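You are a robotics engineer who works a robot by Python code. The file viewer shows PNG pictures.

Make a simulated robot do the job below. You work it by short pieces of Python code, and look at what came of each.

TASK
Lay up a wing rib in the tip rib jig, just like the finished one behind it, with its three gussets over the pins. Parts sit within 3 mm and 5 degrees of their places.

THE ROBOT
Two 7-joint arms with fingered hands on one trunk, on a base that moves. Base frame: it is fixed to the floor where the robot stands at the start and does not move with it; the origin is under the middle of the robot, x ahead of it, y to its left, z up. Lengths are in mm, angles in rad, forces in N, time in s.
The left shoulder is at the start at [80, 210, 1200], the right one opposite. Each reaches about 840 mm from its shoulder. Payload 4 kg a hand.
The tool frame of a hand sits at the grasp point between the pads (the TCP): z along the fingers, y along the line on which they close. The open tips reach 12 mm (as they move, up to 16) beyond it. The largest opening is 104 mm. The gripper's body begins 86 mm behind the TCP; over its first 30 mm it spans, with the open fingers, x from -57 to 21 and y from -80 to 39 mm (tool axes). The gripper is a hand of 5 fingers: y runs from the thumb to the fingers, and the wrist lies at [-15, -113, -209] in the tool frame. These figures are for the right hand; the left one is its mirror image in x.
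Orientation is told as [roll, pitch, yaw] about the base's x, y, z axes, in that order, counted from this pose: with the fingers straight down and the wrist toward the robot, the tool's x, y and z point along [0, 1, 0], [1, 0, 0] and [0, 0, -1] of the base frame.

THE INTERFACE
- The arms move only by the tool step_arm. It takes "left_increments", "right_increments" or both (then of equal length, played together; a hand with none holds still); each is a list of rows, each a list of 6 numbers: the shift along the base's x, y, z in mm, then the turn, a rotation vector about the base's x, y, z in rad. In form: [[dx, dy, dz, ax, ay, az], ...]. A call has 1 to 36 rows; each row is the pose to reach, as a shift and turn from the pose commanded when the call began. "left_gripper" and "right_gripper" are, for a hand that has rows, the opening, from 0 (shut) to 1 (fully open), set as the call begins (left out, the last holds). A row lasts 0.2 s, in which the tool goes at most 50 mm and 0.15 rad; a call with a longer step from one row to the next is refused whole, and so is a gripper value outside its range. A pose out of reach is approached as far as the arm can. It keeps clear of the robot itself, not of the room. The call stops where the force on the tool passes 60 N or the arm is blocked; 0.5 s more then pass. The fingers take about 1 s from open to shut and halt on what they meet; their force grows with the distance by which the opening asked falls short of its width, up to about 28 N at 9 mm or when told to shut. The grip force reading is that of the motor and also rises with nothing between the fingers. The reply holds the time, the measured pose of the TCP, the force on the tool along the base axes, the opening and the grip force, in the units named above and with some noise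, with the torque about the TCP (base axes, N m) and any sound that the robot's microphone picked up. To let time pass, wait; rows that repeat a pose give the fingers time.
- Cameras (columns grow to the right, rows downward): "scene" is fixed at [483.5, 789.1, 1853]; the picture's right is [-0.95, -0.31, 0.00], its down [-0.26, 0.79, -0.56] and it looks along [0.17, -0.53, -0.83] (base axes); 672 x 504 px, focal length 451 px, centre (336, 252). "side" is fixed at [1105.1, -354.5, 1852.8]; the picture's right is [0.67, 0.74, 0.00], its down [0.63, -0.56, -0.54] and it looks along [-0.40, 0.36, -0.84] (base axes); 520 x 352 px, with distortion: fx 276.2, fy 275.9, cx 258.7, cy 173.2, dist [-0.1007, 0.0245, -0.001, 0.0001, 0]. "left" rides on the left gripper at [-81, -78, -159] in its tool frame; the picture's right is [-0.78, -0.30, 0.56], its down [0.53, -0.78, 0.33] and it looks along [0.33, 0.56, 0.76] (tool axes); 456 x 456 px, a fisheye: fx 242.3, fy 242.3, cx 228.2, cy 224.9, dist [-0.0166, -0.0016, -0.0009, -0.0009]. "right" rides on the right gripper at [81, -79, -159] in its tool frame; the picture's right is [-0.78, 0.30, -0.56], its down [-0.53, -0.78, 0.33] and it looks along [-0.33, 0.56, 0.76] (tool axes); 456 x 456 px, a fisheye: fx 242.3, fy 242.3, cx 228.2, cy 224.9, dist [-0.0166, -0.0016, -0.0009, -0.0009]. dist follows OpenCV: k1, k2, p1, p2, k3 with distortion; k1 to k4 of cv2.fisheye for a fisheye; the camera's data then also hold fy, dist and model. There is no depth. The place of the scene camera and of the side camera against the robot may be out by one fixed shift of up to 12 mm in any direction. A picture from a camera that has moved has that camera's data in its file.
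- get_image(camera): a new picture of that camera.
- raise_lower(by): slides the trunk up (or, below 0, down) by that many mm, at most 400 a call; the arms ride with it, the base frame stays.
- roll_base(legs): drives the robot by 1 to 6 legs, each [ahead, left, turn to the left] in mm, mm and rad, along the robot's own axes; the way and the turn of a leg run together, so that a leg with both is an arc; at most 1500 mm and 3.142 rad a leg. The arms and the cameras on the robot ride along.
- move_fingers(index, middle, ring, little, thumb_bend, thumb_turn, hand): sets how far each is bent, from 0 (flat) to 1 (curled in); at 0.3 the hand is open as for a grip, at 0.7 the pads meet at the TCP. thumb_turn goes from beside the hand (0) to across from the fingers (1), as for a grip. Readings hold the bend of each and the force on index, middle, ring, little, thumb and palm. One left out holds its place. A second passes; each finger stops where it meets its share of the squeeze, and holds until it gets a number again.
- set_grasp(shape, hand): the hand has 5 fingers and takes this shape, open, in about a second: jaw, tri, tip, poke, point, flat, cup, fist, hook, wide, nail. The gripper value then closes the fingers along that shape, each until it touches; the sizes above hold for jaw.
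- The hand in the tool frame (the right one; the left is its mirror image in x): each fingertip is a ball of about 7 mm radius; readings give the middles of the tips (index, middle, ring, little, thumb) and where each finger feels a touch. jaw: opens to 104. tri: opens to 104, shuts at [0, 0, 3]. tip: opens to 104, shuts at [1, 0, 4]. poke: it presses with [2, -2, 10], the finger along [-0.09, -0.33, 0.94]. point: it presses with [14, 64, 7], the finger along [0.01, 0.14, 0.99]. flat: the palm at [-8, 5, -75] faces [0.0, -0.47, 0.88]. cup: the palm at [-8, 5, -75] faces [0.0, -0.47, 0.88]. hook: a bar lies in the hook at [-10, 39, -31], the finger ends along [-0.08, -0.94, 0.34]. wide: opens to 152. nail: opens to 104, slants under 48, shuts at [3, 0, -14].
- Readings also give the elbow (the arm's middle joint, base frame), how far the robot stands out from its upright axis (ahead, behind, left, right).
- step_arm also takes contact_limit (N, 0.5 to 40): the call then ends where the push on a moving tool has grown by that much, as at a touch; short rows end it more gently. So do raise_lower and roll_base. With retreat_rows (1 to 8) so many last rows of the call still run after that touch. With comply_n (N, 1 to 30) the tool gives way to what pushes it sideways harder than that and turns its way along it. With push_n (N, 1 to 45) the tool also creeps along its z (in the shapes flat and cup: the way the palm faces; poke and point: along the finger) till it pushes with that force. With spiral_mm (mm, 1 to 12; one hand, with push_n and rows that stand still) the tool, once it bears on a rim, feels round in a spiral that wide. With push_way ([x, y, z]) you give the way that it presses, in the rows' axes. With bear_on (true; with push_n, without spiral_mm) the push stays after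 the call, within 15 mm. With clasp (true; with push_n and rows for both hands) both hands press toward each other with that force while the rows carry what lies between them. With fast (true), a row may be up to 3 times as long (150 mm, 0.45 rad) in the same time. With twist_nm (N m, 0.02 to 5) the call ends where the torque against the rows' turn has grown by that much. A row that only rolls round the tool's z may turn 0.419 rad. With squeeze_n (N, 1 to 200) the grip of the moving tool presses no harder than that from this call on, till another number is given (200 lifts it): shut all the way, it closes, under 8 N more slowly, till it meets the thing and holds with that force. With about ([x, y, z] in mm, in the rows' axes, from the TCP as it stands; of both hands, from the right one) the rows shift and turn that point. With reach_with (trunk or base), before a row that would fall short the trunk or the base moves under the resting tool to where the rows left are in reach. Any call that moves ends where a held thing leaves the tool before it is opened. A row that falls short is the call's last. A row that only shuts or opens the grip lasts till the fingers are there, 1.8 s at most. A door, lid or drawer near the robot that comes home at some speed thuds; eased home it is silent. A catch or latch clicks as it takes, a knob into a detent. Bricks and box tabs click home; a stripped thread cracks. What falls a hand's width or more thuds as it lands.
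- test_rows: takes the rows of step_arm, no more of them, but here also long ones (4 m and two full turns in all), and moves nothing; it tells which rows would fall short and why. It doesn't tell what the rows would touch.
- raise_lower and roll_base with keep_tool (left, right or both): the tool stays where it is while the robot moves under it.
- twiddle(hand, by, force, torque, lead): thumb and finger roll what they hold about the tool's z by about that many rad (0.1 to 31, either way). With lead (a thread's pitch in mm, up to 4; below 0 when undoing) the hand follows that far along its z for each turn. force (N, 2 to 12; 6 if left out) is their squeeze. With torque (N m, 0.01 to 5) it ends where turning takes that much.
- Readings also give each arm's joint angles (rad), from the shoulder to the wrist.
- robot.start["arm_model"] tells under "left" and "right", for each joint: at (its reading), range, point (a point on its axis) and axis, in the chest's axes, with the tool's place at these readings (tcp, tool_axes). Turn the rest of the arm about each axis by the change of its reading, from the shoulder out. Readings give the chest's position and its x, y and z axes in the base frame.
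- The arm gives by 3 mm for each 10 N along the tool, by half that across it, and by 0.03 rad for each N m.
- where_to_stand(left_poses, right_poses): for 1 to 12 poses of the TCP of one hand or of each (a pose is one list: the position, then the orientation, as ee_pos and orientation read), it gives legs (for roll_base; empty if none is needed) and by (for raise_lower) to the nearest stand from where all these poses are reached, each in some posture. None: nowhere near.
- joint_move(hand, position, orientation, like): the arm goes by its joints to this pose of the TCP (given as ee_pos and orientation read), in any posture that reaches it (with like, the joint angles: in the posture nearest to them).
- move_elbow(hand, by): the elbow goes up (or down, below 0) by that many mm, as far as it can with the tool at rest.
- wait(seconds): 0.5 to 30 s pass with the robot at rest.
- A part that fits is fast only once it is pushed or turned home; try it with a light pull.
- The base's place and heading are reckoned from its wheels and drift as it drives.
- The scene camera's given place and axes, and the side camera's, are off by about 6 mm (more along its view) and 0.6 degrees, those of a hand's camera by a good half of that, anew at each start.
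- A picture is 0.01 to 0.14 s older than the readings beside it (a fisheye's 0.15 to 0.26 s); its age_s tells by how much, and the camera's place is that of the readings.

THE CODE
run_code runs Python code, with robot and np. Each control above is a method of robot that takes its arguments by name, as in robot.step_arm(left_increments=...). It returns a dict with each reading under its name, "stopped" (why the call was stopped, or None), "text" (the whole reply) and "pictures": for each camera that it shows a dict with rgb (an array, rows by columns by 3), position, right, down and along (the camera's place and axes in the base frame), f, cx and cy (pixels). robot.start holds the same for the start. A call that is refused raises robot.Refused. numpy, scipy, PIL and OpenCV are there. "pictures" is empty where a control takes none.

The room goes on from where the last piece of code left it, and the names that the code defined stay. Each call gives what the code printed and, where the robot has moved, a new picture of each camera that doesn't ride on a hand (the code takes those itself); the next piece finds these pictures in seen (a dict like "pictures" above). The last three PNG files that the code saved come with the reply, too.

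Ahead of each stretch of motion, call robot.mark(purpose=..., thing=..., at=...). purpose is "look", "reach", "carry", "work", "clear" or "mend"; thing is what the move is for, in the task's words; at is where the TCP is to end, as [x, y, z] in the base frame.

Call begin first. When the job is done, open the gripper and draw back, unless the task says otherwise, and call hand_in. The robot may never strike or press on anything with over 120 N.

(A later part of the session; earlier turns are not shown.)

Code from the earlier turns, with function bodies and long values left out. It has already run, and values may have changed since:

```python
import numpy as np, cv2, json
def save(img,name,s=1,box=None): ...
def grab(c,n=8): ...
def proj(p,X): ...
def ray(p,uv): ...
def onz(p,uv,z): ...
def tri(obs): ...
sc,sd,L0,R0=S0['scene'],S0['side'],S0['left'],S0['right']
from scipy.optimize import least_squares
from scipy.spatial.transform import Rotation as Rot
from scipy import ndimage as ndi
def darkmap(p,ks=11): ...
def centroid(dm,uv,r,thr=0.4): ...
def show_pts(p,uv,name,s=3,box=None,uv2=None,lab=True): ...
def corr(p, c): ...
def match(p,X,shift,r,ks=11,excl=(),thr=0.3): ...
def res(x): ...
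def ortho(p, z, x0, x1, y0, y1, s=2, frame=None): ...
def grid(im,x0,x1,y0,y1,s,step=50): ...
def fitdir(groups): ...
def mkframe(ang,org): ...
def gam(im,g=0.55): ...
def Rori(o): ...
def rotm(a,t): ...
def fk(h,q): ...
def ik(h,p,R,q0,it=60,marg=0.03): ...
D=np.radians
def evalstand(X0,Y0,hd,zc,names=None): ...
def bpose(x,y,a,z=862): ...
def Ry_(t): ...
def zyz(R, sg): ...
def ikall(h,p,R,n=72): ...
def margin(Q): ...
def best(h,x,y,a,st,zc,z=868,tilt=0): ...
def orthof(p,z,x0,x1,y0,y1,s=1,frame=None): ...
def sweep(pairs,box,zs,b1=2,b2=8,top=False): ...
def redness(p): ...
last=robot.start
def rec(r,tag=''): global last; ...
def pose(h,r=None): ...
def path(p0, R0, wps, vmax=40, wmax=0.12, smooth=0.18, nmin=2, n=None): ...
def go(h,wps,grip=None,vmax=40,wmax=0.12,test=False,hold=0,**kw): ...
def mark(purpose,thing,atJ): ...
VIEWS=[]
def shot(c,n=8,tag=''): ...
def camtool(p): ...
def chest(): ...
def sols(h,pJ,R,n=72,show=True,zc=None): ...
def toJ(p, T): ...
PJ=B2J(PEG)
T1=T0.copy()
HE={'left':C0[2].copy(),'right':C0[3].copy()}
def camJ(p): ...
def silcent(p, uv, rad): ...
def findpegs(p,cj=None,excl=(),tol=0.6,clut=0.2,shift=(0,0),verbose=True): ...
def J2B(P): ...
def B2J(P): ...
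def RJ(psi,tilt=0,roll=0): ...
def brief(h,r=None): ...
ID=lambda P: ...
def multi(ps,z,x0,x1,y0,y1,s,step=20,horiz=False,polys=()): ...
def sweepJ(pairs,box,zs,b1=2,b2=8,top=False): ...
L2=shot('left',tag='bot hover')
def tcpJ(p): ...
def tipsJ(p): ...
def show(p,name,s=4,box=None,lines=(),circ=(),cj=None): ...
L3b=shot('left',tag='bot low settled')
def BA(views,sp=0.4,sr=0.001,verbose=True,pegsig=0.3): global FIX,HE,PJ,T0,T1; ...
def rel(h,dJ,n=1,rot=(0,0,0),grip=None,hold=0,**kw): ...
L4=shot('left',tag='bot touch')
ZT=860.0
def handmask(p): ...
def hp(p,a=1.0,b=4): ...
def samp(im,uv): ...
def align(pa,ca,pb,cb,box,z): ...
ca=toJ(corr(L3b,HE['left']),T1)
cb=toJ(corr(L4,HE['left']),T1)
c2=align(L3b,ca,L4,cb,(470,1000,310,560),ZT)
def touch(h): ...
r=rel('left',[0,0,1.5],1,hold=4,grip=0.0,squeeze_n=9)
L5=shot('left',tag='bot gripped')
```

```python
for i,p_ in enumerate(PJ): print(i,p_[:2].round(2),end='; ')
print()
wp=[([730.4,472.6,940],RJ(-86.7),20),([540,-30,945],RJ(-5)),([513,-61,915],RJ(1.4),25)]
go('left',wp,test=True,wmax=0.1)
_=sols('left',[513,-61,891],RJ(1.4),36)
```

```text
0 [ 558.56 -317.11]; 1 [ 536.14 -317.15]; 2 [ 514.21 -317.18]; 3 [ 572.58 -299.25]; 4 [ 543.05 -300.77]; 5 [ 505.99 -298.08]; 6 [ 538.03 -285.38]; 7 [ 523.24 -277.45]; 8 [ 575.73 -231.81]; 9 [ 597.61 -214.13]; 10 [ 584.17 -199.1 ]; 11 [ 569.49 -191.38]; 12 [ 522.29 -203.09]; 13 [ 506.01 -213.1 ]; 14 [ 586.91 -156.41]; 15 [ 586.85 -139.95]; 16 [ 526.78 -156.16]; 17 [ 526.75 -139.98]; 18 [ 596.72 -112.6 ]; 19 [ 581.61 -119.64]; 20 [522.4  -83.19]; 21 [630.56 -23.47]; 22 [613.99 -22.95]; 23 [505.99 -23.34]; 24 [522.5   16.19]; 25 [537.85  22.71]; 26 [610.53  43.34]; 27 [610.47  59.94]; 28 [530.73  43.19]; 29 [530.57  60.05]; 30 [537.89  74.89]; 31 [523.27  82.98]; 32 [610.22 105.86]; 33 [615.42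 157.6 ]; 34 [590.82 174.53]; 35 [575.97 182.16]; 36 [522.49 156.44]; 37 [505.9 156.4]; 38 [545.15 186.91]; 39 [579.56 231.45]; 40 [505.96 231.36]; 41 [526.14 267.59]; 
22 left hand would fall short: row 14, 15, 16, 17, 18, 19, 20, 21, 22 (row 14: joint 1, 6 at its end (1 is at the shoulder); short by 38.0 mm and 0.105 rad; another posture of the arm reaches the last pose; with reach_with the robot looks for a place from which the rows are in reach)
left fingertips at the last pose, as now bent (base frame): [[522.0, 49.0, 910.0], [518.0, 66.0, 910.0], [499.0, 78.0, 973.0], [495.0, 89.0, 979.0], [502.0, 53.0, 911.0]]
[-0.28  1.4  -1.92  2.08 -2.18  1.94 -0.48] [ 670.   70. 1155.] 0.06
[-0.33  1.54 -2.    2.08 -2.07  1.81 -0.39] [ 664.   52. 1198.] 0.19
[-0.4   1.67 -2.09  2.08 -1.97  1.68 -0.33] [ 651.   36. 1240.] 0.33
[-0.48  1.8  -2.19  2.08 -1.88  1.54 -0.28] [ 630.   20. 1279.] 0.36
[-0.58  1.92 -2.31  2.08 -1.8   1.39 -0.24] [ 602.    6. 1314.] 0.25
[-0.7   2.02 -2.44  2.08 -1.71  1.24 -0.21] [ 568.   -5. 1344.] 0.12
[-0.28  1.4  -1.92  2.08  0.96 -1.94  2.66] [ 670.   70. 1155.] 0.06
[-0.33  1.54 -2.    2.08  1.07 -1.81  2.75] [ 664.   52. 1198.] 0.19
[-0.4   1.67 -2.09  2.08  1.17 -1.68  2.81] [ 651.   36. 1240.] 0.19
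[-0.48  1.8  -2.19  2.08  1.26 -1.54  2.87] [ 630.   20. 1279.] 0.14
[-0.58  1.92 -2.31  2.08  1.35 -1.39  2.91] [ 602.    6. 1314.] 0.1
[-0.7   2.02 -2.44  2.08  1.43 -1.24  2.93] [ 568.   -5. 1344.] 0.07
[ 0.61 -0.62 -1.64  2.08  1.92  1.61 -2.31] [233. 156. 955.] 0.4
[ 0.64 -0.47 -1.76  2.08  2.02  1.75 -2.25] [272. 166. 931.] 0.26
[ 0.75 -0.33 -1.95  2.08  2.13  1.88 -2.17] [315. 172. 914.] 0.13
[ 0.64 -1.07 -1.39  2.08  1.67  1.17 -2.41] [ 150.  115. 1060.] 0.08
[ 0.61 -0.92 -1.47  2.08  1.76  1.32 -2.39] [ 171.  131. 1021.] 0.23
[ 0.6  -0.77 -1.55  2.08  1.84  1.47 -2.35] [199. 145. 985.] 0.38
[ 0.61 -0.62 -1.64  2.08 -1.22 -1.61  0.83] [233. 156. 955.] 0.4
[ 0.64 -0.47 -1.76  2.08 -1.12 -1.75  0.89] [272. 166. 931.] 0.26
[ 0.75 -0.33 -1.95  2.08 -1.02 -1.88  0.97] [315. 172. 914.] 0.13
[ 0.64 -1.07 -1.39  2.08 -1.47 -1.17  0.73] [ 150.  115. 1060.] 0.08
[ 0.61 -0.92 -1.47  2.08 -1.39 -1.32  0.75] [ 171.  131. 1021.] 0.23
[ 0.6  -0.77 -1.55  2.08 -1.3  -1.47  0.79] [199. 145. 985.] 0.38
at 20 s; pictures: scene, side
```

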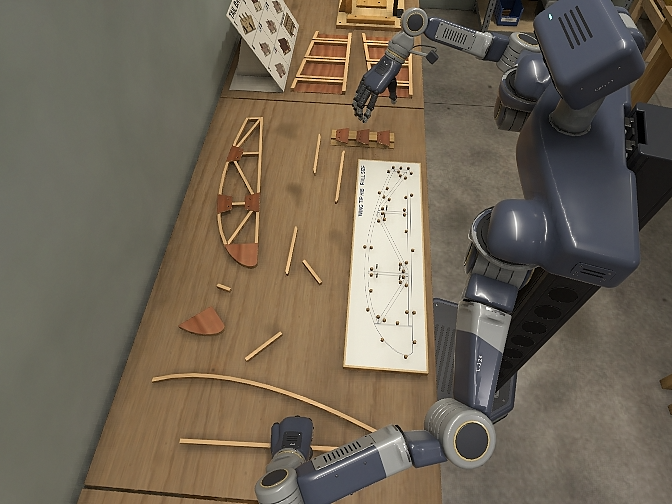

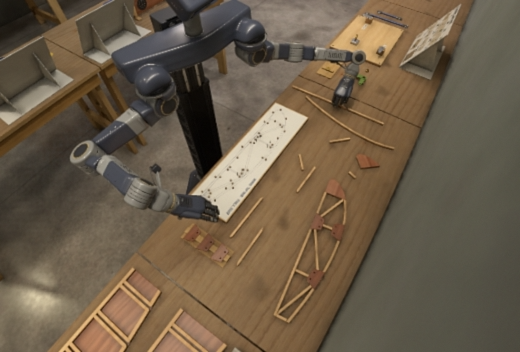

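```python
def sols2(h,pJ,R,dx=0,dy=0,zc=1200,n=72,branch=-1):
    c,Rc=chest();c=J2B(B2J(c)+[dx,dy,0]);c[2]=zc
    Q,E,d=ikall(h,Rc.T@(J2B(pJ)-c),Rc.T@R,n)
    if len(Q)==0: return None
    m=margin(Q);E=B2J(E@Rc.T+c);ok=(Q[:,1]>0)&(Q[:,5]*branch>0)&(E[:,2]>980)
    if not ok.any(): return None
    i=np.argmax(np.where(ok,m,-9));return Q[i],E[i],m[i]
for name,pJ,ps in [('bot',[513,-61,891],1.4),('top',[622,-55,891],-3),('nose',[555,220,891],-90),('v1',[568,51,891],-90),('tail',[536,-308,891],-90)]:
    for dx in (0,-80,-160):
        for zc in (1200,1300,1400,1460):
            s=sols2('left',pJ,RJ(ps),dx,0,zc)
            print(name,dx,zc,None if s is None else (s[0].round(2),s[1].round(0),round(s[2],2)))
```

```text
bot 0 1200 (array([-0.37,  1.6 , -2.04,  2.08,  1.12, -1.75,  2.78]), array([ 659.,   44., 1219.]), np.float64(0.22))
bot 0 1300 (array([-0.31,  1.23, -2.18,  1.89,  0.75, -1.74,  2.73]), array([ 655.,   63., 1211.]), np.float64(0.27))
bot 0 1400 (array([ 0.54,  0.25, -2.13,  1.59, -0.41, -1.65,  1.86]), array([ 478.,  241., 1113.]), np.float64(0.36))
bot 0 1460 (array([ 0.36,  0.28, -2.05,  1.37, -0.35, -1.5 ,  2.01]), array([ 490.,  228., 1175.]), np.float64(0.5))
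bot -80 1200 (array([-0.15,  1.74, -2.14,  2.04,  1.06, -1.52,  2.57]), array([ 601.,  104., 1261.]), np.float64(0.43))
bot -80 1300 (array([-0.05,  1.28, -2.18,  1.85,  0.64, -1.6 ,  2.48]), array([ 605.,  131., 1224.]), np.float64(0.39))
bot -80 1400 (array([ 0.69,  0.24, -1.98,  1.56, -0.42, -1.47,  1.61]), array([ 386.,  251., 1112.]), np.float64(0.54))
bot -80 1460 (array([ 0.52,  0.28, -1.92,  1.34, -0.39, -1.33,  1.78]), array([ 403.,  242., 1174.]), np.float64(0.65))
bot -160 1200 (array([ 0.12,  1.64, -2.03,  1.92,  0.91, -1.48,  2.23]), array([ 541.,  182., 1229.]), np.float64(0.53))
bot -160 1300 (array([-1.09,  0.11,  0.35,  1.74, -0.57, -1.47,  0.95]), array([ 238.,  185., 1001.]), np.float64(0.54))
bot -160 1400 (array([-0.26,  0.05, -0.53,  1.46, -0.57, -1.21,  1.19]), array([ 245.,  209., 1101.]), np.float64(0.79))
bot -160 1460 (array([-0.86,  0.07,  0.1 ,  1.24, -0.65, -1.03,  1.29]), array([ 240.,  199., 1160.]), np.float64(0.98))
top 0 1200 (array([ 0.03,  1.66, -2.08,  2.05,  0.91, -1.52,  2.36]), array([ 697.,  156., 1238.]), np.float64(0.49))
top 0 1300 (array([ 0.86,  0.1 , -1.83,  1.86, -0.49, -1.56,  1.12]), array([ 420.,  236., 1003.]), np.float64(0.44))
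top 0 1400 (array([ 0.67,  0.37, -1.98,  1.57, -0.31, -1.39,  1.57]), array([ 500.,  265., 1124.]), np.float64(0.59))
top 0 1460 (array([ 0.66,  0.3 , -1.95,  1.35, -0.4 , -1.21,  1.64]), array([ 481.,  255., 1176.]), np.float64(0.62))
top -80 1200 (array([ 0.26,  1.55, -1.96,  1.9 ,  0.8 , -1.45,  2.01]), array([ 622.,  226., 1201.]), np.float64(0.56))
top -80 1300 (array([-1.01,  0.13,  0.39,  1.72, -0.5 , -1.38,  0.78]), array([ 321.,  179., 1001.]), np.float64(0.63))
top -80 1400 (array([-0.29,  0.07, -0.39,  1.44, -0.51, -1.11,  1.01]), array([ 327.,  205., 1100.]), np.float64(0.9))
top -80 1460 (array([-0.69,  0.08,  0.04,  1.22, -0.6 , -0.93,  1.11]), array([ 324.,  195., 1160.]), np.float64(1.08))
top -160 1200 (array([ 0.36,  1.47, -1.85,  1.69,  0.77, -1.35,  1.71]), array([ 537.,  256., 1175.]), np.float64(0.66))
top -160 1300 (array([-1.06,  0.38,  0.77,  1.52, -0.56, -1.21,  0.48]), array([ 254.,  102., 1017.]), np.float64(0.8))
top -160 1400 (array([-0.7 ,  0.26,  0.29,  1.24, -0.5 , -0.98,  0.76]), array([ 271.,  150., 1106.]), np.float64(1.03))
top -160 1460 (array([-0.83,  0.3 ,  0.53,  1.  , -0.64, -0.76,  0.82]), array([ 268.,  131., 1169.]), np.float64(0.97))
nose 0 1200 (array([ 1.67,  1.95, -2.37,  2.2 ,  2.53, -0.55, -1.82]), array([ 428.,  472., 1325.]), np.float64(0.19))
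nose 0 1300 (array([ 0.  ,  1.42,  2.38,  1.99, -1.26, -1.53,  2.8 ]), array([ 689.,  116., 1269.]), np.float64(0.18))
nose 0 1400 (array([-0.07,  1.08,  2.44,  1.68, -0.99, -1.53,  2.9 ]), array([ 657.,  104., 1273.]), np.float64(0.1))
nose 0 1460 (array([-0.76,  0.46,  2.27,  1.46, -0.14, -1.77, -2.77]), array([ 467.,   69., 1198.]), np.float64(0.23))
nose -80 1200 (array([ 1.52,  1.83, -2.21,  1.97,  2.48, -0.7 , -1.63]), array([ 389.,  479., 1290.]), np.float64(0.33))
nose -80 1300 (array([ 1.56,  1.43, -2.27,  1.78,  2.07, -0.71, -1.54]), array([ 383.,  493., 1273.]), np.float64(0.3))
nose -80 1400 (array([ 1.57,  1.11, -2.3 ,  1.5 ,  1.91, -0.74, -1.66]), array([ 372.,  470., 1280.]), np.float64(0.27))
nose -80 1460 (array([ 0.36,  0.03,  0.39,  1.28,  0.54, -1.64, -2.14]), array([ 312.,  191., 1161.]), np.float64(0.37))
nose -160 1200 (array([ 1.39,  1.67, -2.05,  1.69,  2.36, -0.89, -1.49]), array([ 347.,  479., 1240.]), np.float64(0.48))
nose -160 1300 (array([ 1.39,  1.34, -2.09,  1.52,  2.1 , -0.88, -1.53]), array([ 347.,  476., 1243.]), np.float64(0.48))
nose -160 1400 (array([ 1.37,  1.03, -2.05,  1.24,  1.93, -0.9 , -1.67]), array([ 338.,  445., 1256.]), np.float64(0.5))
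nose -160 1460 (array([ 1.22,  0.37, -0.93,  1.01,  0.95, -1.42, -1.9 ]), array([ 283.,  289., 1177.]), np.float64(0.59))
v1 0 1200 (array([ 1.5 ,  0.8 , -1.87,  2.29,  1.12, -1.32, -0.53]), array([451., 414., 996.]), np.float64(0.27))
v1 0 1300 (array([ 1.5 ,  0.92, -2.25,  2.07,  1.03, -0.86, -0.61]), array([ 463.,  439., 1129.]), np.float64(0.32))
v1 0 1400 (array([-1.54,  0.71,  2.39,  1.75,  0.04, -1.61, -2.22]), array([ 345.,    1., 1183.]), np.float64(0.17))
v1 0 1460 (array([-1.52,  0.62,  2.42,  1.53,  0.09, -1.46, -2.28]), array([ 353.,   18., 1227.]), np.float64(0.14))
v1 -80 1200 (array([ 1.25,  0.76, -1.53,  2.03,  1.23, -1.42, -0.66]), array([415., 385., 984.]), np.float64(0.53))
v1 -80 1300 (array([ 1.29,  0.93, -1.97,  1.84,  1.28, -0.92, -0.76]), array([ 429.,  421., 1128.]), np.float64(0.58))
v1 -80 1400 (array([ 1.35,  0.69, -2.04,  1.55,  1.21, -0.85, -1.05]), array([ 393.,  385., 1175.]), np.float64(0.51))
v1 -80 1460 (array([-1.31,  0.37,  1.91,  1.33,  0.26, -1.44, -1.98]), array([ 305.,   85., 1184.]), np.float64(0.56))
v1 -160 1200 (array([ 1.04,  1.31, -1.73,  1.74,  1.71, -0.96, -0.76]), array([ 430.,  422., 1125.]), np.float64(0.83))
v1 -160 1300 (array([ 1.07,  0.97, -1.75,  1.56,  1.47, -0.98, -0.93]), array([ 395.,  397., 1133.]), np.float64(0.8))
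v1 -160 1400 (array([ 1.03,  0.47, -1.36,  1.29,  1.08, -1.16, -1.29]), array([ 320.,  307., 1131.]), np.float64(0.84))
v1 -160 1460 (array([ 0.92,  0.44, -1.3 ,  1.06,  1.14, -1.03, -1.45]), array([ 325.,  292., 1187.]), np.float64(0.95))
tail 0 1200 (array([-0.26,  1.14, -1.42,  1.4 ,  0.92, -1.02,  0.33]), array([ 650.,   88., 1072.]), np.float64(0.99))
tail 0 1300 (array([-0.29,  0.88, -1.36,  1.23,  0.74, -0.87,  0.18]), array([ 608.,  101., 1105.]), np.float64(1.14))
tail 0 1400 (array([-0.97,  0.48, -0.01,  0.93,  0.29, -0.83, -0.49]), array([ 446.,   86., 1126.]), np.float64(0.9))
tail 0 1460 (array([-1.21,  0.57,  0.6 ,  0.66,  0.16, -0.65, -0.82]), array([ 409.,   51., 1200.]), np.float64(0.62))
tail -80 1200 (array([-0.19,  1.16, -1.36,  1.23,  1.09, -0.97,  0.04]), array([ 579.,  104., 1077.]), np.float64(1.01))
tail -80 1300 (array([-0.36,  0.77, -0.91,  1.06,  0.74, -0.96, -0.27]), array([ 496.,  100., 1077.]), np.float64(1.02))
tail -80 1400 (array([-1.14,  0.73,  0.9 ,  0.73, -0.  , -0.87, -1.04]), array([ 342.,   10., 1168.]), np.float64(0.69))
tail -80 1460 (array([-0.99,  0.77,  0.86,  0.38,  0.03, -0.63, -1.15]), array([ 375.,    7., 1236.]), np.float64(0.34))
tail -160 1200 (array([-0.23,  1.11, -1.09,  0.98,  1.11, -1.05, -0.31]), array([ 487.,   96., 1059.]), np.float64(0.94))
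tail -160 1300 (array([-0.92,  0.86,  0.65,  0.78,  0.05, -1.13, -0.98]), array([ 318.,   -4., 1093.]), np.float64(0.75))
tail -160 1400 (array([-0.79,  0.89,  0.68,  0.34,  0.07, -0.78, -1.14]), array([ 346.,    1., 1201.]), np.float64(0.31))
tail -160 1460 None
at 20 s; pictures: none, as the robot has not moved
```

```python
for dx,dy in ((-110,0),(-150,0),(-150,50),(-190,0)):
    for dz in (0,100):
        o=np.array([-dx,-dy,-dz])
        wp=[([730.4,472.6,940-dz*0],RJ(-86.7),20),(np.array([540,-30,945])+o,RJ(-5)),(np.array([513,-61,915])+o,RJ(1.4),25),(np.array([513,-61,890])+o,RJ(1.4),25)]
        p0,R0=pose('left');rows=path(p0,R0,[(J2B(w[0]),)+tuple(w[1:]) for w in wp],40,0.1)
        print(dx,dy,dz,robot.test_rows(left_increments=rows.tolist())['text'].split('\n')[0][:260])
JP={'left':{'v1P':(848,268,-41),'v1T':(568,51,-90),'d1P':(820,-7,-1),'d1T':(555,125,-28),'noseT':(555,220,-75),'botT':(513,-61,0),'topT':(620,-55,-3)},
'right':{'v2P':(760,56,39),'v2T':(558,-148,90),'d1P':(820,-7,-1),'d1T':(555,125,-28),'d2P':(713,-281,-1),'d2T':(560,-47,24),'d3P':(790,-367,0),'d3T':(556,-233,-28),'gPfar':(720,-452,90),'gPnear':(590,-452,90),'gT1':(530,51,90),'gT2':(610,51,-90),'gT3':(590,-148,-101)}}
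for dx,dy in ((-110,0),(-150,0),(-150,50)):
  for zc in (1200,1280):
    print(dx,dy,zc,end=': ')
    for h in JP:
        for k,(x,y,a) in JP[h].items():
            s=sols2(h,[x,y,880],RJ(a),dx,dy,zc);print(h[0]+k,'--' if s is None else round(s[2],2),end=' ')
    print()
```

```text
-110 0 0 every row is in reach
-110 0 100 every row is in reach
-150 0 0 every row is in reach
-150 0 100 every row is in reach
-150 50 0 every row is in reach
-150 50 100 every row is in reach
-190 0 0 every row is in reach
-190 0 100 every row is in reach
-110 0 1200: lv1P 0.88 lv1T 0.65 ld1P 1.02 ld1T 0.25 lnoseT 0.32 lbotT 0.46 ltopT 0.59 rv2P 0.79 rv2T 0.89 rd1P 0.59 rd1T 0.5 rd2P 0.98 rd2T 0.64 rd3P 0.84 rd3T 0.53 rgPfar -- rgPnear 0.44 rgT1 0.98 rgT2 0.42 rgT3 0.59 
-110 0 1280: lv1P 0.75 lv1T 0.66 ld1P 1.04 ld1T 0.28 lnoseT 0.3 lbotT 0.42 ltopT 0.67 rv2P 0.62 rv2T 0.88 rd1P 0.37 rd1T 0.55 rd2P 1.09 rd2T 0.79 rd3P 0.67 rd3T 0.62 rgPfar -- rgPnear 0.38 rgT1 1.02 rgT2 0.35 rgT3 0.62 
-150 0 1200: lv1P 0.63 lv1T 0.8 ld1P 0.98 ld1T 0.37 lnoseT 0.41 lbotT 0.52 ltopT 0.65 rv2P 0.48 rv2T 0.85 rd1P 0.11 rd1T 0.53 rd2P 1.01 rd2T 0.78 rd3P 0.55 rd3T 0.65 rgPfar -- rgPnear 0.26 rgT1 0.96 rgT2 0.23 rgT3 0.64 
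-150 0 1280: lv1P 0.42 lv1T 0.77 ld1P 0.82 ld1T 0.48 lnoseT 0.38 lbotT 0.51 ltopT 0.73 rv2P 0.2 rv2T 0.89 rd1P -- rd1T 0.58 rd2P 1.05 rd2T 0.92 rd3P 0.3 rd3T 0.74 rgPfar -- rgPnear -- rgT1 1.04 rgT2 -- rgT3 0.71 
-150 50 1200: lv1P 0.73 lv1T 0.84 ld1P 0.84 ld1T 0.4 lnoseT 0.48 lbotT 0.53 ltopT 0.65 rv2P 0.61 rv2T 0.81 rd1P 0.35 rd1T 0.54 rd2P 1.01 rd2T 0.73 rd3P 0.36 rd3T 0.67 rgPfar -- rgPnear -- rgT1 0.97 rgT2 0.47 rgT3 0.71 
-150 50 1280: lv1P 0.54 lv1T 0.92 ld1P 0.68 ld1T 0.49 lnoseT 0.44 lbotT 0.51 ltopT 0.75 rv2P 0.39 rv2T 0.86 rd1P -- rd1T 0.58 rd2P 0.98 rd2T 0.88 rd3P -- rd3T 0.79 rgPfar -- rgPnear -- rgT1 1.01 rgT2 0.36 rgT3 0.77
at 20 s; pictures: scene, side
```

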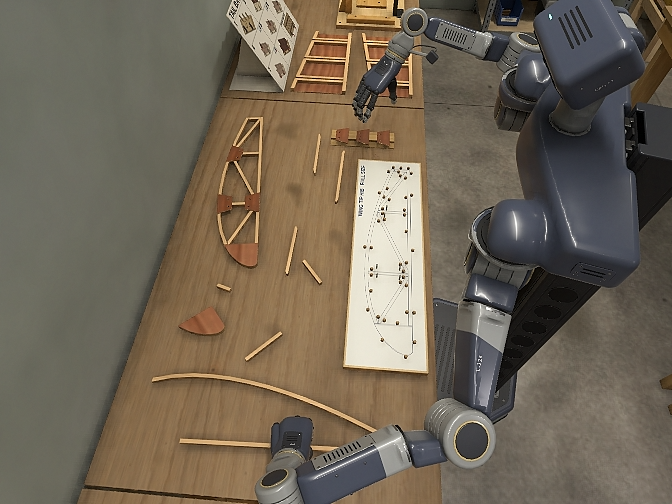

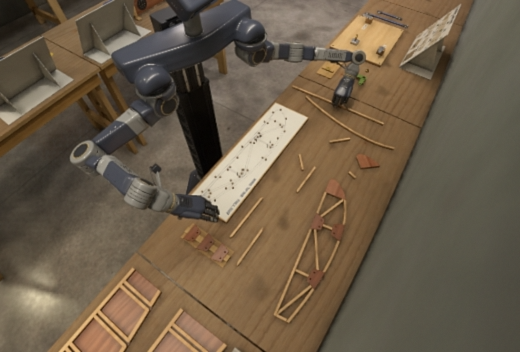

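```python
JP={'left':{'topP':(835,355,-95,0),'noseP49':(995,215,-49,0),'noseP30':(995,215,-30,0),'noseT90':(555,220,-90,0),'noseT71':(555,220,-71,0),'v1P':(848,268,-41,0),'v1T':(568,51,-90,0),'d1P':(820,-7,-1,0),'d1T':(555,125,-28,0),'botT':(513,-61,0,0),'topT':(620,-55,-3,0),'tailP20':(972,120,-104,20),'tailP30':(972,120,-104,30),'tailT30':(536,-308,-90,30)}}
for dx,dy in ((-70,120),(-50,120),(-50,160),(-30,160)):
    o=np.array([-dx,-dy,0])
    wp=[([730.4,472.6,940],RJ(-86.7),20),(np.array([540,-30,945])+o,RJ(-5)),(np.array([513,-61,915])+o,RJ(1.4),25),(np.array([513,-61,890])+o,RJ(1.4),25)]
    p0,R0=pose('left');rows=path(p0,R0,[(J2B(w[0]),)+tuple(w[1:]) for w in wp],40,0.1)
    print(dx,dy,robot.test_rows(left_increments=rows.tolist())['text'].split('\n')[0][:260])
    for zc in (1140,1200):
        print('  ',zc,end=': ')
        for k,(x,y,a,tl) in JP['left'].items():
            s=sols2('left',[x,y,873 if 'P' in k else 891],RJ(a,tl),dx,dy,zc);print(k,'--' if s is None else round(s[2],2),end=' ')
        print()
```

```text
-70 120 every row is in reach
   1140: topP 0.54 noseP49 -- noseP30 0.41 noseT90 0.38 noseT71 0.25 v1P 0.9 v1T 0.59 d1P 0.9 d1T 0.19 botT 0.37 topT 0.47 tailP20 -- tailP30 0.25 tailT30 0.82 
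   1200: topP 0.57 noseP49 -- noseP30 0.3 noseT90 0.45 noseT71 0.32 v1P 0.93 v1T 0.65 d1P 0.94 d1T 0.27 botT 0.48 topT 0.57 tailP20 -- tailP30 0.0 tailT30 0.74 
-50 120 every row is in reach
   1140: topP 0.58 noseP49 0.33 noseP30 0.61 noseT90 0.31 noseT71 0.18 v1P 0.85 v1T 0.53 d1P 0.85 d1T 0.14 botT 0.36 topT 0.45 tailP20 -- tailP30 0.5 tailT30 0.84 
   1200: topP 0.63 noseP49 0.19 noseP30 0.52 noseT90 0.38 noseT71 0.26 v1P 0.88 v1T 0.59 d1P 0.89 d1T 0.22 botT 0.46 topT 0.54 tailP20 -- tailP30 0.37 tailT30 0.77 
-50 160 every row is in reach
   1140: topP 0.63 noseP49 0.3 noseP30 0.58 noseT90 0.32 noseT71 0.19 v1P 0.92 v1T 0.62 d1P 0.86 d1T 0.25 botT 0.39 topT 0.48 tailP20 -- tailP30 0.43 tailT30 0.53 
   1200: topP 0.67 noseP49 0.15 noseP30 0.48 noseT90 0.38 noseT71 0.26 v1P 0.95 v1T 0.67 d1P 0.91 d1T 0.32 botT 0.47 topT 0.57 tailP20 -- tailP30 0.29 tailT30 0.43 
-30 160 every row is in reach
   1140: topP 0.66 noseP49 0.53 noseP30 0.74 noseT90 0.25 noseT71 0.12 v1P 0.88 v1T 0.56 d1P 0.81 d1T 0.22 botT 0.36 topT 0.44 tailP20 0.27 tailP30 0.62 tailT30 0.56 
   1200: topP 0.7 noseP49 0.43 noseP30 0.66 noseT90 0.32 noseT71 0.2 v1P 0.89 v1T 0.62 d1P 0.86 d1T 0.29 botT 0.48 topT 0.54 tailP20 0.07 tailP30 0.51 tailT30 0.46
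at 20 s; pictures: scene, side
```

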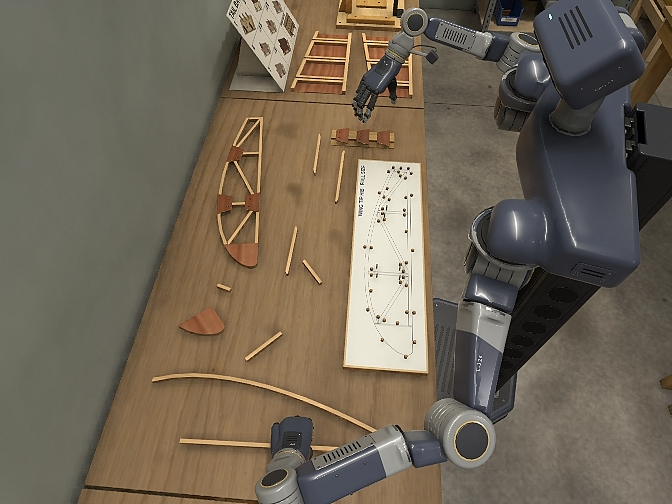

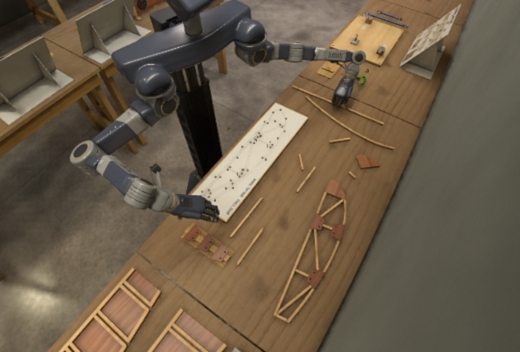

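```python
mark('carry','bottom cap strip',[513,-61,891])
r=go('left',[([730.4,472.6,890],RJ(-86.7),8),([715,440,945],RJ(-80),25)],wmax=0.08);brief('left');touch('left')
def rollJ(dx,dy,turn=0,**kw):
    hd=last['robot x, y, heading'][2];d=Rot.from_euler('z',T1[3]-hd).apply([dx,dy,0])
    return rec(robot.roll_base(legs=[[float(d[0]),float(d[1]),float(turn)]],**kw))
r=rollJ(-50,120,keep_tool='both');brief('left');brief('right');print(last['robot x, y, heading'])
wp=[([540,-30,948],RJ(-5)),([513,-61,918],RJ(1.4),20)]
go('left',wp,test=True,wmax=0.1)
```

```text
left t 21.8 J [716.8 438.9 946. ] ori [  0.     0.23 -80.18] F [0.5, -0.3, -0.2] open 1.6 grip 9.2 stop None
   q [1.639, 1.161, -1.121, 1.222, 1.682, -1.864, -1.559] elbowJ [ 432.  472. 1075.] chest [264.4, 73.2, 1199.3]
   tips [[-8.9, 7.8, 4.1], [9.1, 8.3, 4.1], [25.3, -4.5, -65.6], [36.9, -6.5, -71.4], [0.2, -10.0, 3.1]] ff [4.6, 4.3, 0.0, 0.1, 9.0, 0.0]
['left_ft_torque: [-0.01, 0.01, -0.02]', 'left_touch: [[-9.5, 3.1, 3.6], [8.9, 2.8, 3.8], -, -, [0.2, -4.2, 3.0]]'] []
left t 25.2 J [716.7 438.  945.7] ori [  0.     0.23 -80.18] F [0.8, -0.3, -0.4] open 1.6 grip 8.8 stop None
   q [1.464, 1.107, -1.152, 1.429, 1.663, -1.698, -1.239] elbowJ [ 430.  578. 1057.] chest [188.2, 175.4, 1197.0]
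   tips [[-8.9, 7.8, 4.1], [9.1, 8.3, 4.1], [25.3, -4.5, -65.6], [36.9, -6.5, -71.4], [0.2, -10.0, 3.1]] ff [4.7, 4.3, 0.0, 0.1, 9.0, 0.0]
right t 25.2 J [ 614.  -415.2 1010.3] ori [-0.11  0.11 44.96] F [-0.1, 0.7, -0.4] open 103.9 grip 0.1 stop None
   q [1.21, 1.477, -1.3, 1.004, 1.951, -1.527, -1.223] elbowJ [ 273. -387. 1165.] chest [188.2, 175.4, 1197.0]
   tips [[6.0, 57.2, 2.7], [-11.4, 58.5, 3.8], [-28.4, 58.8, 0.2], [-43.6, 57.0, -19.0], [0.0, -59.1, 1.5]] ff [0.0, 0.0, 0.0, 0.0, 0.1, 0.0]
[184.7, 177.3, 0.006]
18 every row is in reach
left fingertips at the last pose, as now bent (base frame): [[520.0, 49.0, 913.0], [515.0, 67.0, 913.0], [499.0, 79.0, 982.0], [494.0, 90.0, 988.0], [500.0, 53.0, 914.0]]
at 25 s; pictures: scene, side
```

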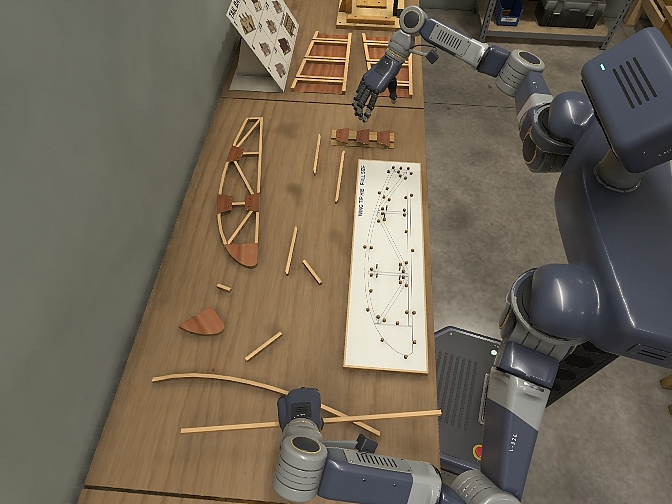

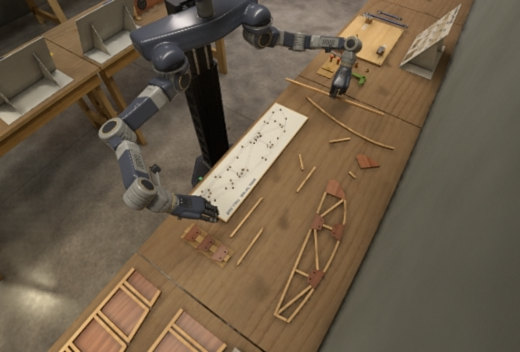

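```python
def fixshot(n=6):
    a=grab('scene',n);b=grab('side',n);return a,b
s1,d1=fixshot()
L6=shot('left',tag='bot lifted')
print(tri([(camJ(s1),(181.5,431)),(camJ(d1),(387.5,111.5))]),tri([(camJ(s1),(440.5,412)),(camJ(d1),(286,79))]))
save(L6['rgb'],'a.png',7,(170,210,290,330));save(L6['rgb'],'b.png',2)
save(d1['rgb'],'c.png',7,(275,60,405,160))
```

```text
(array([968.563, 477.666, 946.544]), [array([-5. ,  0.5]), array([-2. , -0.1])]) (array([470.341, 402.935, 950.576]), [array([-1. ,  0.3]), array([-0.4, -0.2])])
at 25 s; pictures: a.png, b.png, c.png
```

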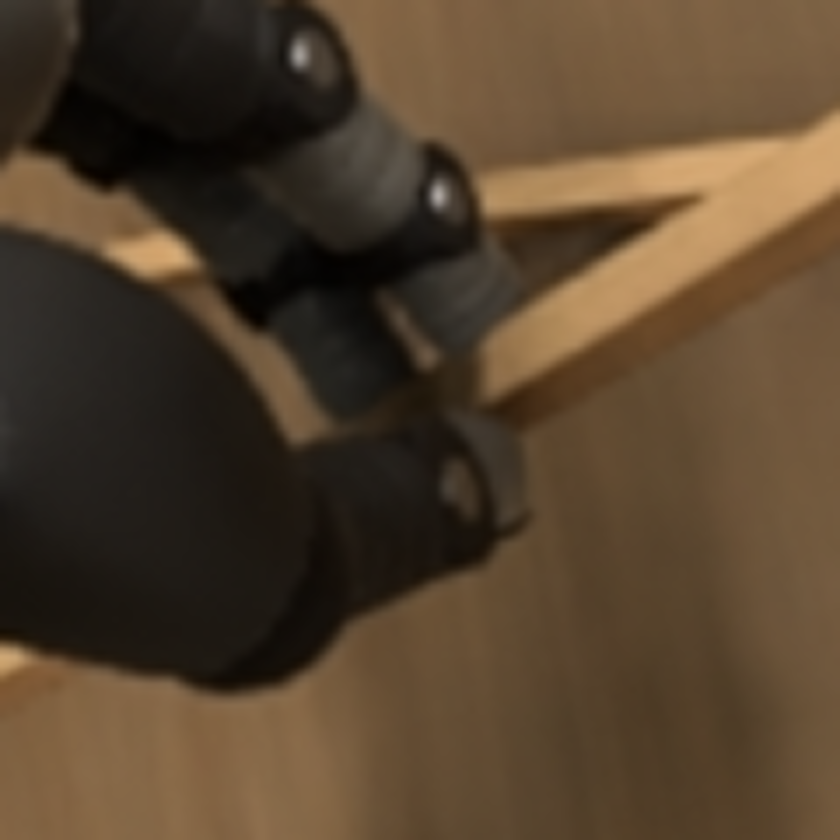

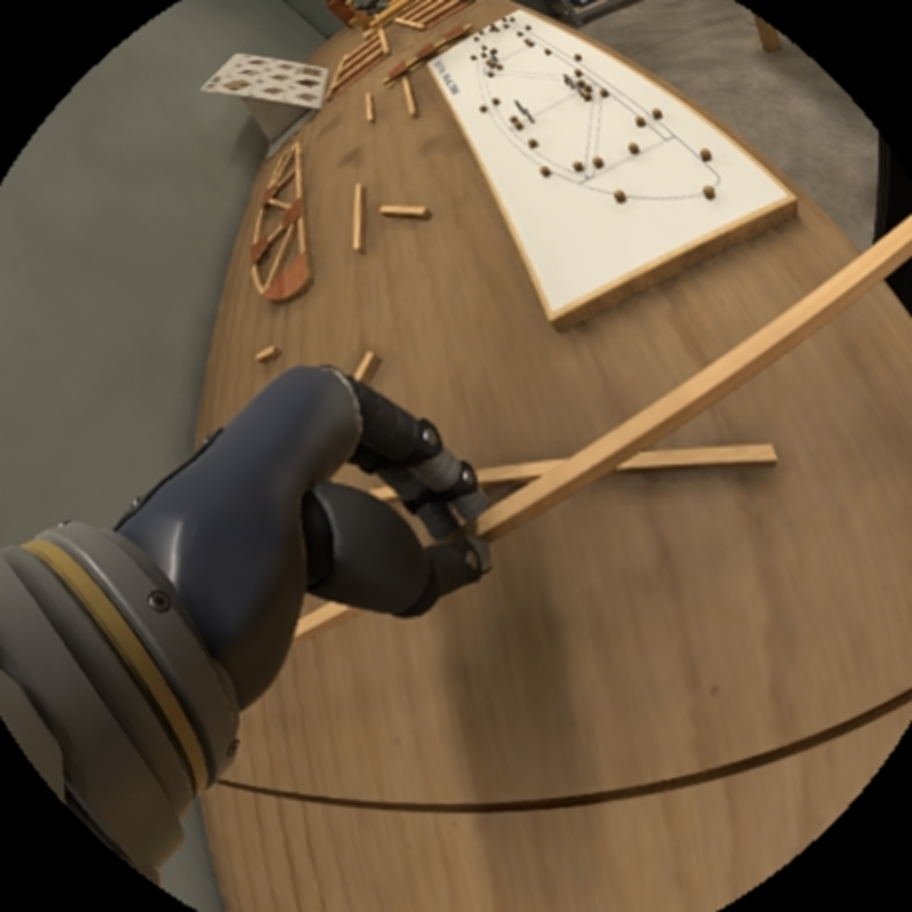

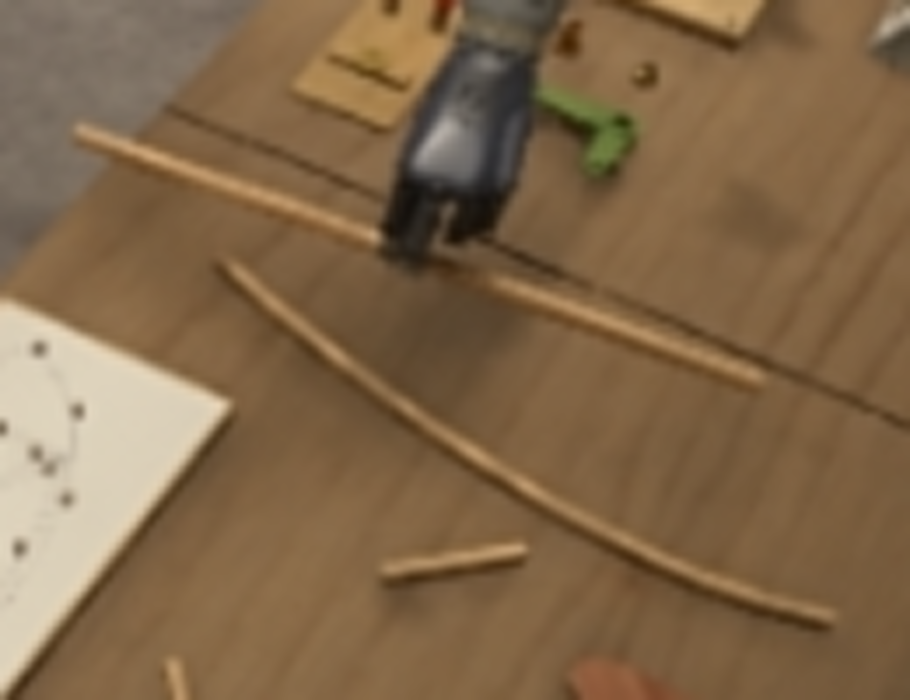

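```python
H=12.3
def partR(x): return Rot.from_euler('z',x[3]).as_matrix()@Rot.from_euler('x',x[4]).as_matrix()@Rot.from_euler('y',x[5]).as_matrix()
# pose x=(X,Y,Ztop,yaw,pitch about part x,roll about part y); sticks lie along part y
def xf(x,P): return np.asarray(P,float)@partR(x).T+x[:3]
def ccw(poly):
    poly=np.asarray(poly,float);a=np.sum(poly[:,0]*np.roll(poly[:,1],-1)-poly[:,1]*np.roll(poly[:,0],-1));return poly if a>0 else poly[::-1]
def edge_samples(poly,x,cj,h,step=1.5):
    poly=ccw(poly);out=[];cam=(cj['position']-x[:3])@partR(x)
    for a,b in zip(poly,np.roll(poly,-1,0)):
        L=np.linalg.norm(b-a);t=(b-a)/L;n=np.array([t[1],-t[0]])
        uv=proj(cj,xf(x,[[*a,0],[*b,0]]));Lp=np.linalg.norm(uv[1]-uv[0])
        if not np.isfinite(Lp): continue
        N=int(np.clip(Lp/step,1,400))
        for s_ in (np.arange(N)+.5)/N:
            q=a+(b-a)*s_;vis=n@(cam[:2]-q)>0
            out.append((*q,0,*t,0,*n,0,1 if vis else 0))
            if vis: out.append((*q,-h,*t,0,0,0,-1,2))
    return np.array(out)
def measure(p,cj,poly,x,h,w=2.5,excl=None,step=1.5):
    S=edge_samples(poly,x,cj,h,step);P3=xf(x,S[:,:3]);R=partR(x)
    uv=proj(cj,P3);tu=proj(cj,P3+S[:,3:6]@R.T*0.2)-uv;tu/=np.linalg.norm(tu,axis=1)[:,None]
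    nu=np.c_[tu[:,1],-tu[:,0]];ou=proj(cj,P3+S[:,6:9]@R.T*0.2)-uv;nu*=np.sign((nu*ou).sum(1))[:,None]
    sidew=np.abs(((proj(cj,P3+np.where(S[:,9:10]==2,1,-1)*h*R[:,2])-uv)*nu).sum(1))
    Hh,Ww=p['rgb'].shape[:2];ok=(uv[:,0]>4)&(uv[:,0]<Ww-5)&(uv[:,1]>4)&(uv[:,1]<Hh-5)&((P3-cj['position'])@cj['along']>0)
    if p.get('model')=='fisheye': ok&=np.hypot(uv[:,0]-228,uv[:,1]-226)<255
    ok&=~((S[:,9]==2)&(sidew<2.0))
    if excl is not None: ok&=~excl(P3,uv)
    if 'coef' not in p: p['coef']=[ndi.spline_filter(p['f32'][:,:,c].astype(np.float64)) for c in range(3)]
    S,uv,nu,tu,sidew=S[ok],uv[ok],nu[ok],tu[ok],sidew[ok]
    if len(S)==0: return np.zeros((0,15))
    ts=np.arange(-w-2,w+2.01,0.1);prof=0
    for dt in (-.5,.5):
        U=uv[:,None,:]+nu[:,None,:]*ts[None,:,None]+tu[:,None,:]*dt
        prof=prof+np.stack([ndi.map_coordinates(c,[U[...,1],U[...,0]],order=3,prefilter=False,mode='nearest') for c in p['coef']],-1)/2
    G=ndi.gaussian_filter1d(prof,3,axis=1,order=1)*10;res=[]
    for i in range(len(S)):
        k=S[i,9];g=G[i];pr=prof[i]
        if k==1 and sidew[i]>1.2: sig=-g[:,0]*1.2
        elif k==2: sig=g[:,0]*1.2 if True else 0
        else: sig=np.maximum(-g[:,0]*1.2,g[:,2]*(pr[:,2]>95))
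        pk=np.where((sig[1:-1]>sig[:-2])&(sig[1:-1]>=sig[2:])&(np.abs(ts[1:-1])<=w)&(sig[1:-1]>6))[0]+1
        if len(pk)==0: continue
        j=pk[np.argmax(sig[pk]*np.exp(-0.5*(ts[pk]/w*1.5)**2))]
        ci,co=pr[max(j-14,0)],pr[min(j+16,len(ts)-1)]
        if (ci[0]-ci[2])/(ci[0]+1)<0.27: continue
        if k!=2 and ci[0]<105: continue
        if (co[0]-co[2])/(co[0]+1)<0.25 and co[0]<150: continue
        d=ts[j]+0.1*0.5*(sig[j-1]-sig[j+1])/(sig[j-1]-2*sig[j]+sig[j+1])
        res.append((*S[i,:3],*(uv[i]+nu[i]*d),*nu[i],k,sig[j],d,*S[i,3:5],0,0,0))
    return np.array(res).reshape(-1,15)
def fitpart(ps,poly,x0,sig,h=None,ws=(4,2.5,1.5,1.2),verbose=True,excl=None,bottom=True,cams=None):
    h=h or H;x=np.array(x0,float);x0=x.copy();sig=np.array(sig,float);cams=cams or [camJ(p) for p in ps]
    for w in ws:
        M=[measure(p,c,poly,x,h,w,excl) for p,c in zip(ps,cams)]
        if not bottom: M=[m[m[:,7]!=2] for m in M]
        def f(y):
            r=[((proj(c,xf(y,m[:,:3]))-m[:,3:5])*m[:,5:7]).sum(1)/(0.3*np.where(m[:,7]==2,1.6,1)) for c,m in zip(cams,M) if len(m)]
            return np.concatenate(r+[(y-x0)/sig*3])
        s=least_squares(f,x,loss='cauchy',x_scale=[1,1,1,.01,.01,.05]) if False else None
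        for it in range(8):
            r=f(x);Jm=np.array([(f(x+e)-r)/np.linalg.norm(e) for e in np.diag([.01,.01,.01,1e-4,1e-4,1e-3])]).T
            wt=1/(1+(r/max(1,w/1.2))**2);wt[-6:]=1
            A=(Jm.T*wt)@Jm;x=x-np.linalg.solve(A,(Jm.T*wt)@r)
    if verbose:
        sg=3*np.sqrt(np.diag(np.linalg.inv(A)))
        print('pose',x[:3].round(2),np.degrees(x[3:]).round(2),'+-',sg[:3].round(2),np.degrees(sg[3:]).round(2))
        for p,c,m in zip(ps,cams,M):
            if len(m):
                e=((m[:,3:5]-proj(c,xf(x,m[:,:3])))*m[:,5:7]).sum(1)
                print('   ',p['cam'],[(int((m[:,7]==k).sum()),round(float(np.median(e[m[:,7]==k])),2) if (m[:,7]==k).any() else None) for k in (0,1,2)],'mad',np.median(np.abs(e)).round(2))
    fitpart.M=M
    return x
def outline(poly,x,h=None):
    h=h or H;P=np.vstack([poly,poly[:1]]);return [xf(x,np.c_[P,np.zeros(len(P))]),xf(x,np.c_[P,np.full(len(P),-h)])]
def rect(L,w=8.0): return np.array([[w/2,-L/2],[w/2,L/2],[-w/2,L/2],[-w/2,-L/2]])
BA(VIEWS,verbose=False)
BOT=rect(502.5)
xb=fitpart([sc,sd,L2,L3b,L4],BOT,[733,471.5,872.3,D(-89.7),0,0],[5,5,3,.02,.0001,.0001])
x5=fitpart([L5],BOT,xb+[0,0,0,D(1.5),0,0],[.1,5,.1,.05,.0001,.5])
findpegs(L6);L6['J']=findpegs(L6)
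x6=fitpart([s1,d1,L6],BOT,[719,440,947,D(-81.5),0,0],[5,5,10,.05,.03,.5],ws=(8,5,3,2,1.5,1.2))
show(L6,'a.png',4,(200,80,456,300),outline(BOT,x6));show(L4,'b.png',4,(200,80,456,300),outline(BOT,xb))
```

```text
pose [731.59 471.47 871.39] [-89.74   0.    -0.  ] +- [0.66 0.13 0.32] [0.02 0.01 0.01]
    scene [(169, 0.16), (165, -0.16), (0, None)] mad 0.17
    side [(65, 0.52), (66, 0.13), (0, None)] mad 0.31
    left [(191, -0.04), (192, 0.32), (28, 0.24)] mad 0.19
    left [(140, 0.42), (142, -0.19), (34, 0.33)] mad 0.29
    left [(136, 0.02), (137, 0.24), (24, 0.25)] mad 0.17
pose [731.59 472.71 871.39] [-89.82   0.    -2.34] +- [0.1  0.09 0.1 ] [0.04 0.01 1.32]
    left [(137, 0.06), (142, 0.04), (32, 0.51)] mad 0.07
left bot lifted pegs [ 9 12 13 20 21 22 23 31 32 33 34 35 36 37 38 39 40 41] rms 0.06 c [ 0.024  0.945 -0.447  0.001  0.     0.001]
left bot lifted pegs [ 9 12 13 20 21 22 23 31 32 33 34 35 36 37 38 39 40 41] rms 0.06 c [ 0.024  0.945 -0.447  0.001  0.     0.001]
pose [718.33 437.58 941.97] [-81.99  -2.4    1.77] +- [1.25 0.23 0.4 ] [0.06 0.15 0.83]
    scene [(144, 0.15), (143, -0.18), (0, None)] mad 0.17
    side [(55, 0.75), (60, -0.12), (0, None)] mad 0.27
    left [(147, 0.13), (150, 0.14), (83, 0.37)] mad 0.17
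at 25 s; pictures: a.png, b.png
```

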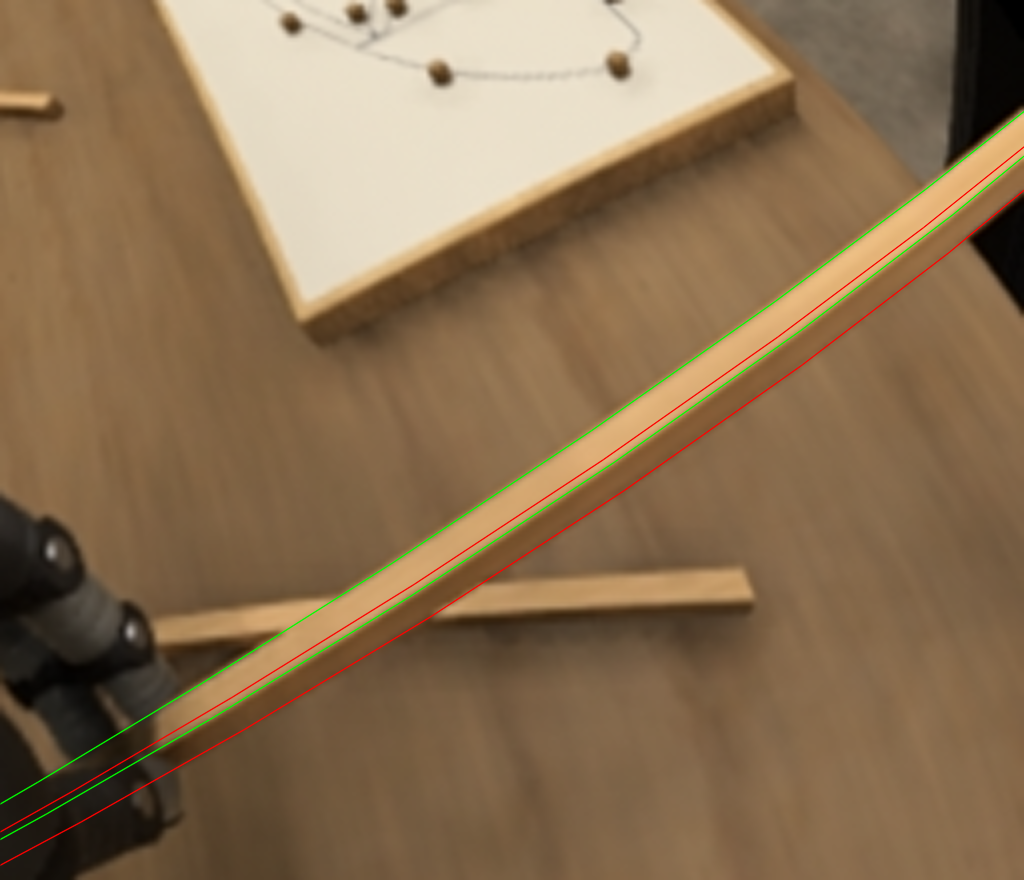

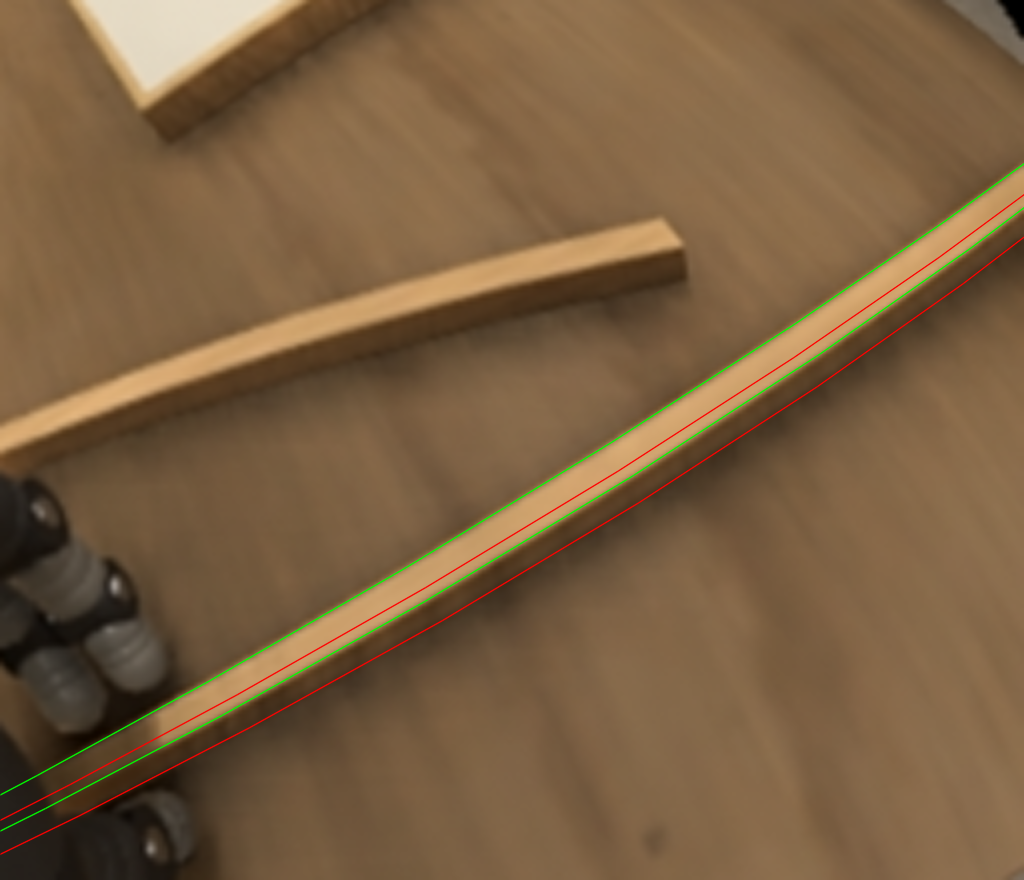

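```python
print(tri([(camJ(s1),(181.5,430.5)),(camJ(d1),(383.8,113.6))]),tri([(camJ(s1),(440.5,412)),(camJ(d1),(285.5,78.2))]))
x6b=fitpart([s1,d1],BOT,x6,[5,5,10,.05,.05,.001])
xbb=fitpart([sc,sd],BOT,xb,[5,5,10,.05,.05,.001])
show(d1,'a.png',7,(275,60,405,160),outline(BOT,x6)[:1])
print(tcpJ(L6)[0],L6['J']['position']-toJ(corr(L6,HE['left']),T1)['position'])
```

```text
(array([965.473, 473.277, 934.083]), [array([-0.8,  0.1]), array([-0.3, -0. ])]) (array([469.016, 403.455, 953.785]), [array([-0.,  0.]), array([-0., -0.])])
pose [717.86 437.64 943.76] [-81.99  -2.48   1.77] +- [1.27 0.23 0.61] [0.06 0.21 0.06]
    scene [(145, -0.0), (145, 0.0), (0, None)] mad 0.13
    side [(55, 0.47), (59, 0.16), (3, -0.02)] mad 0.31
pose [732.02 471.48 873.02] [-89.66   0.24   0.  ] +- [0.98 0.15 0.64] [0.06 0.26 0.06]
    scene [(169, -0.0), (166, -0.0), (0, None)] mad 0.14
    side [(66, 0.31), (66, 0.35), (0, None)] mad 0.33
[716.692 437.744 946.134] [0.167 1.032 0.024]
at 25 s; pictures: a.png
```

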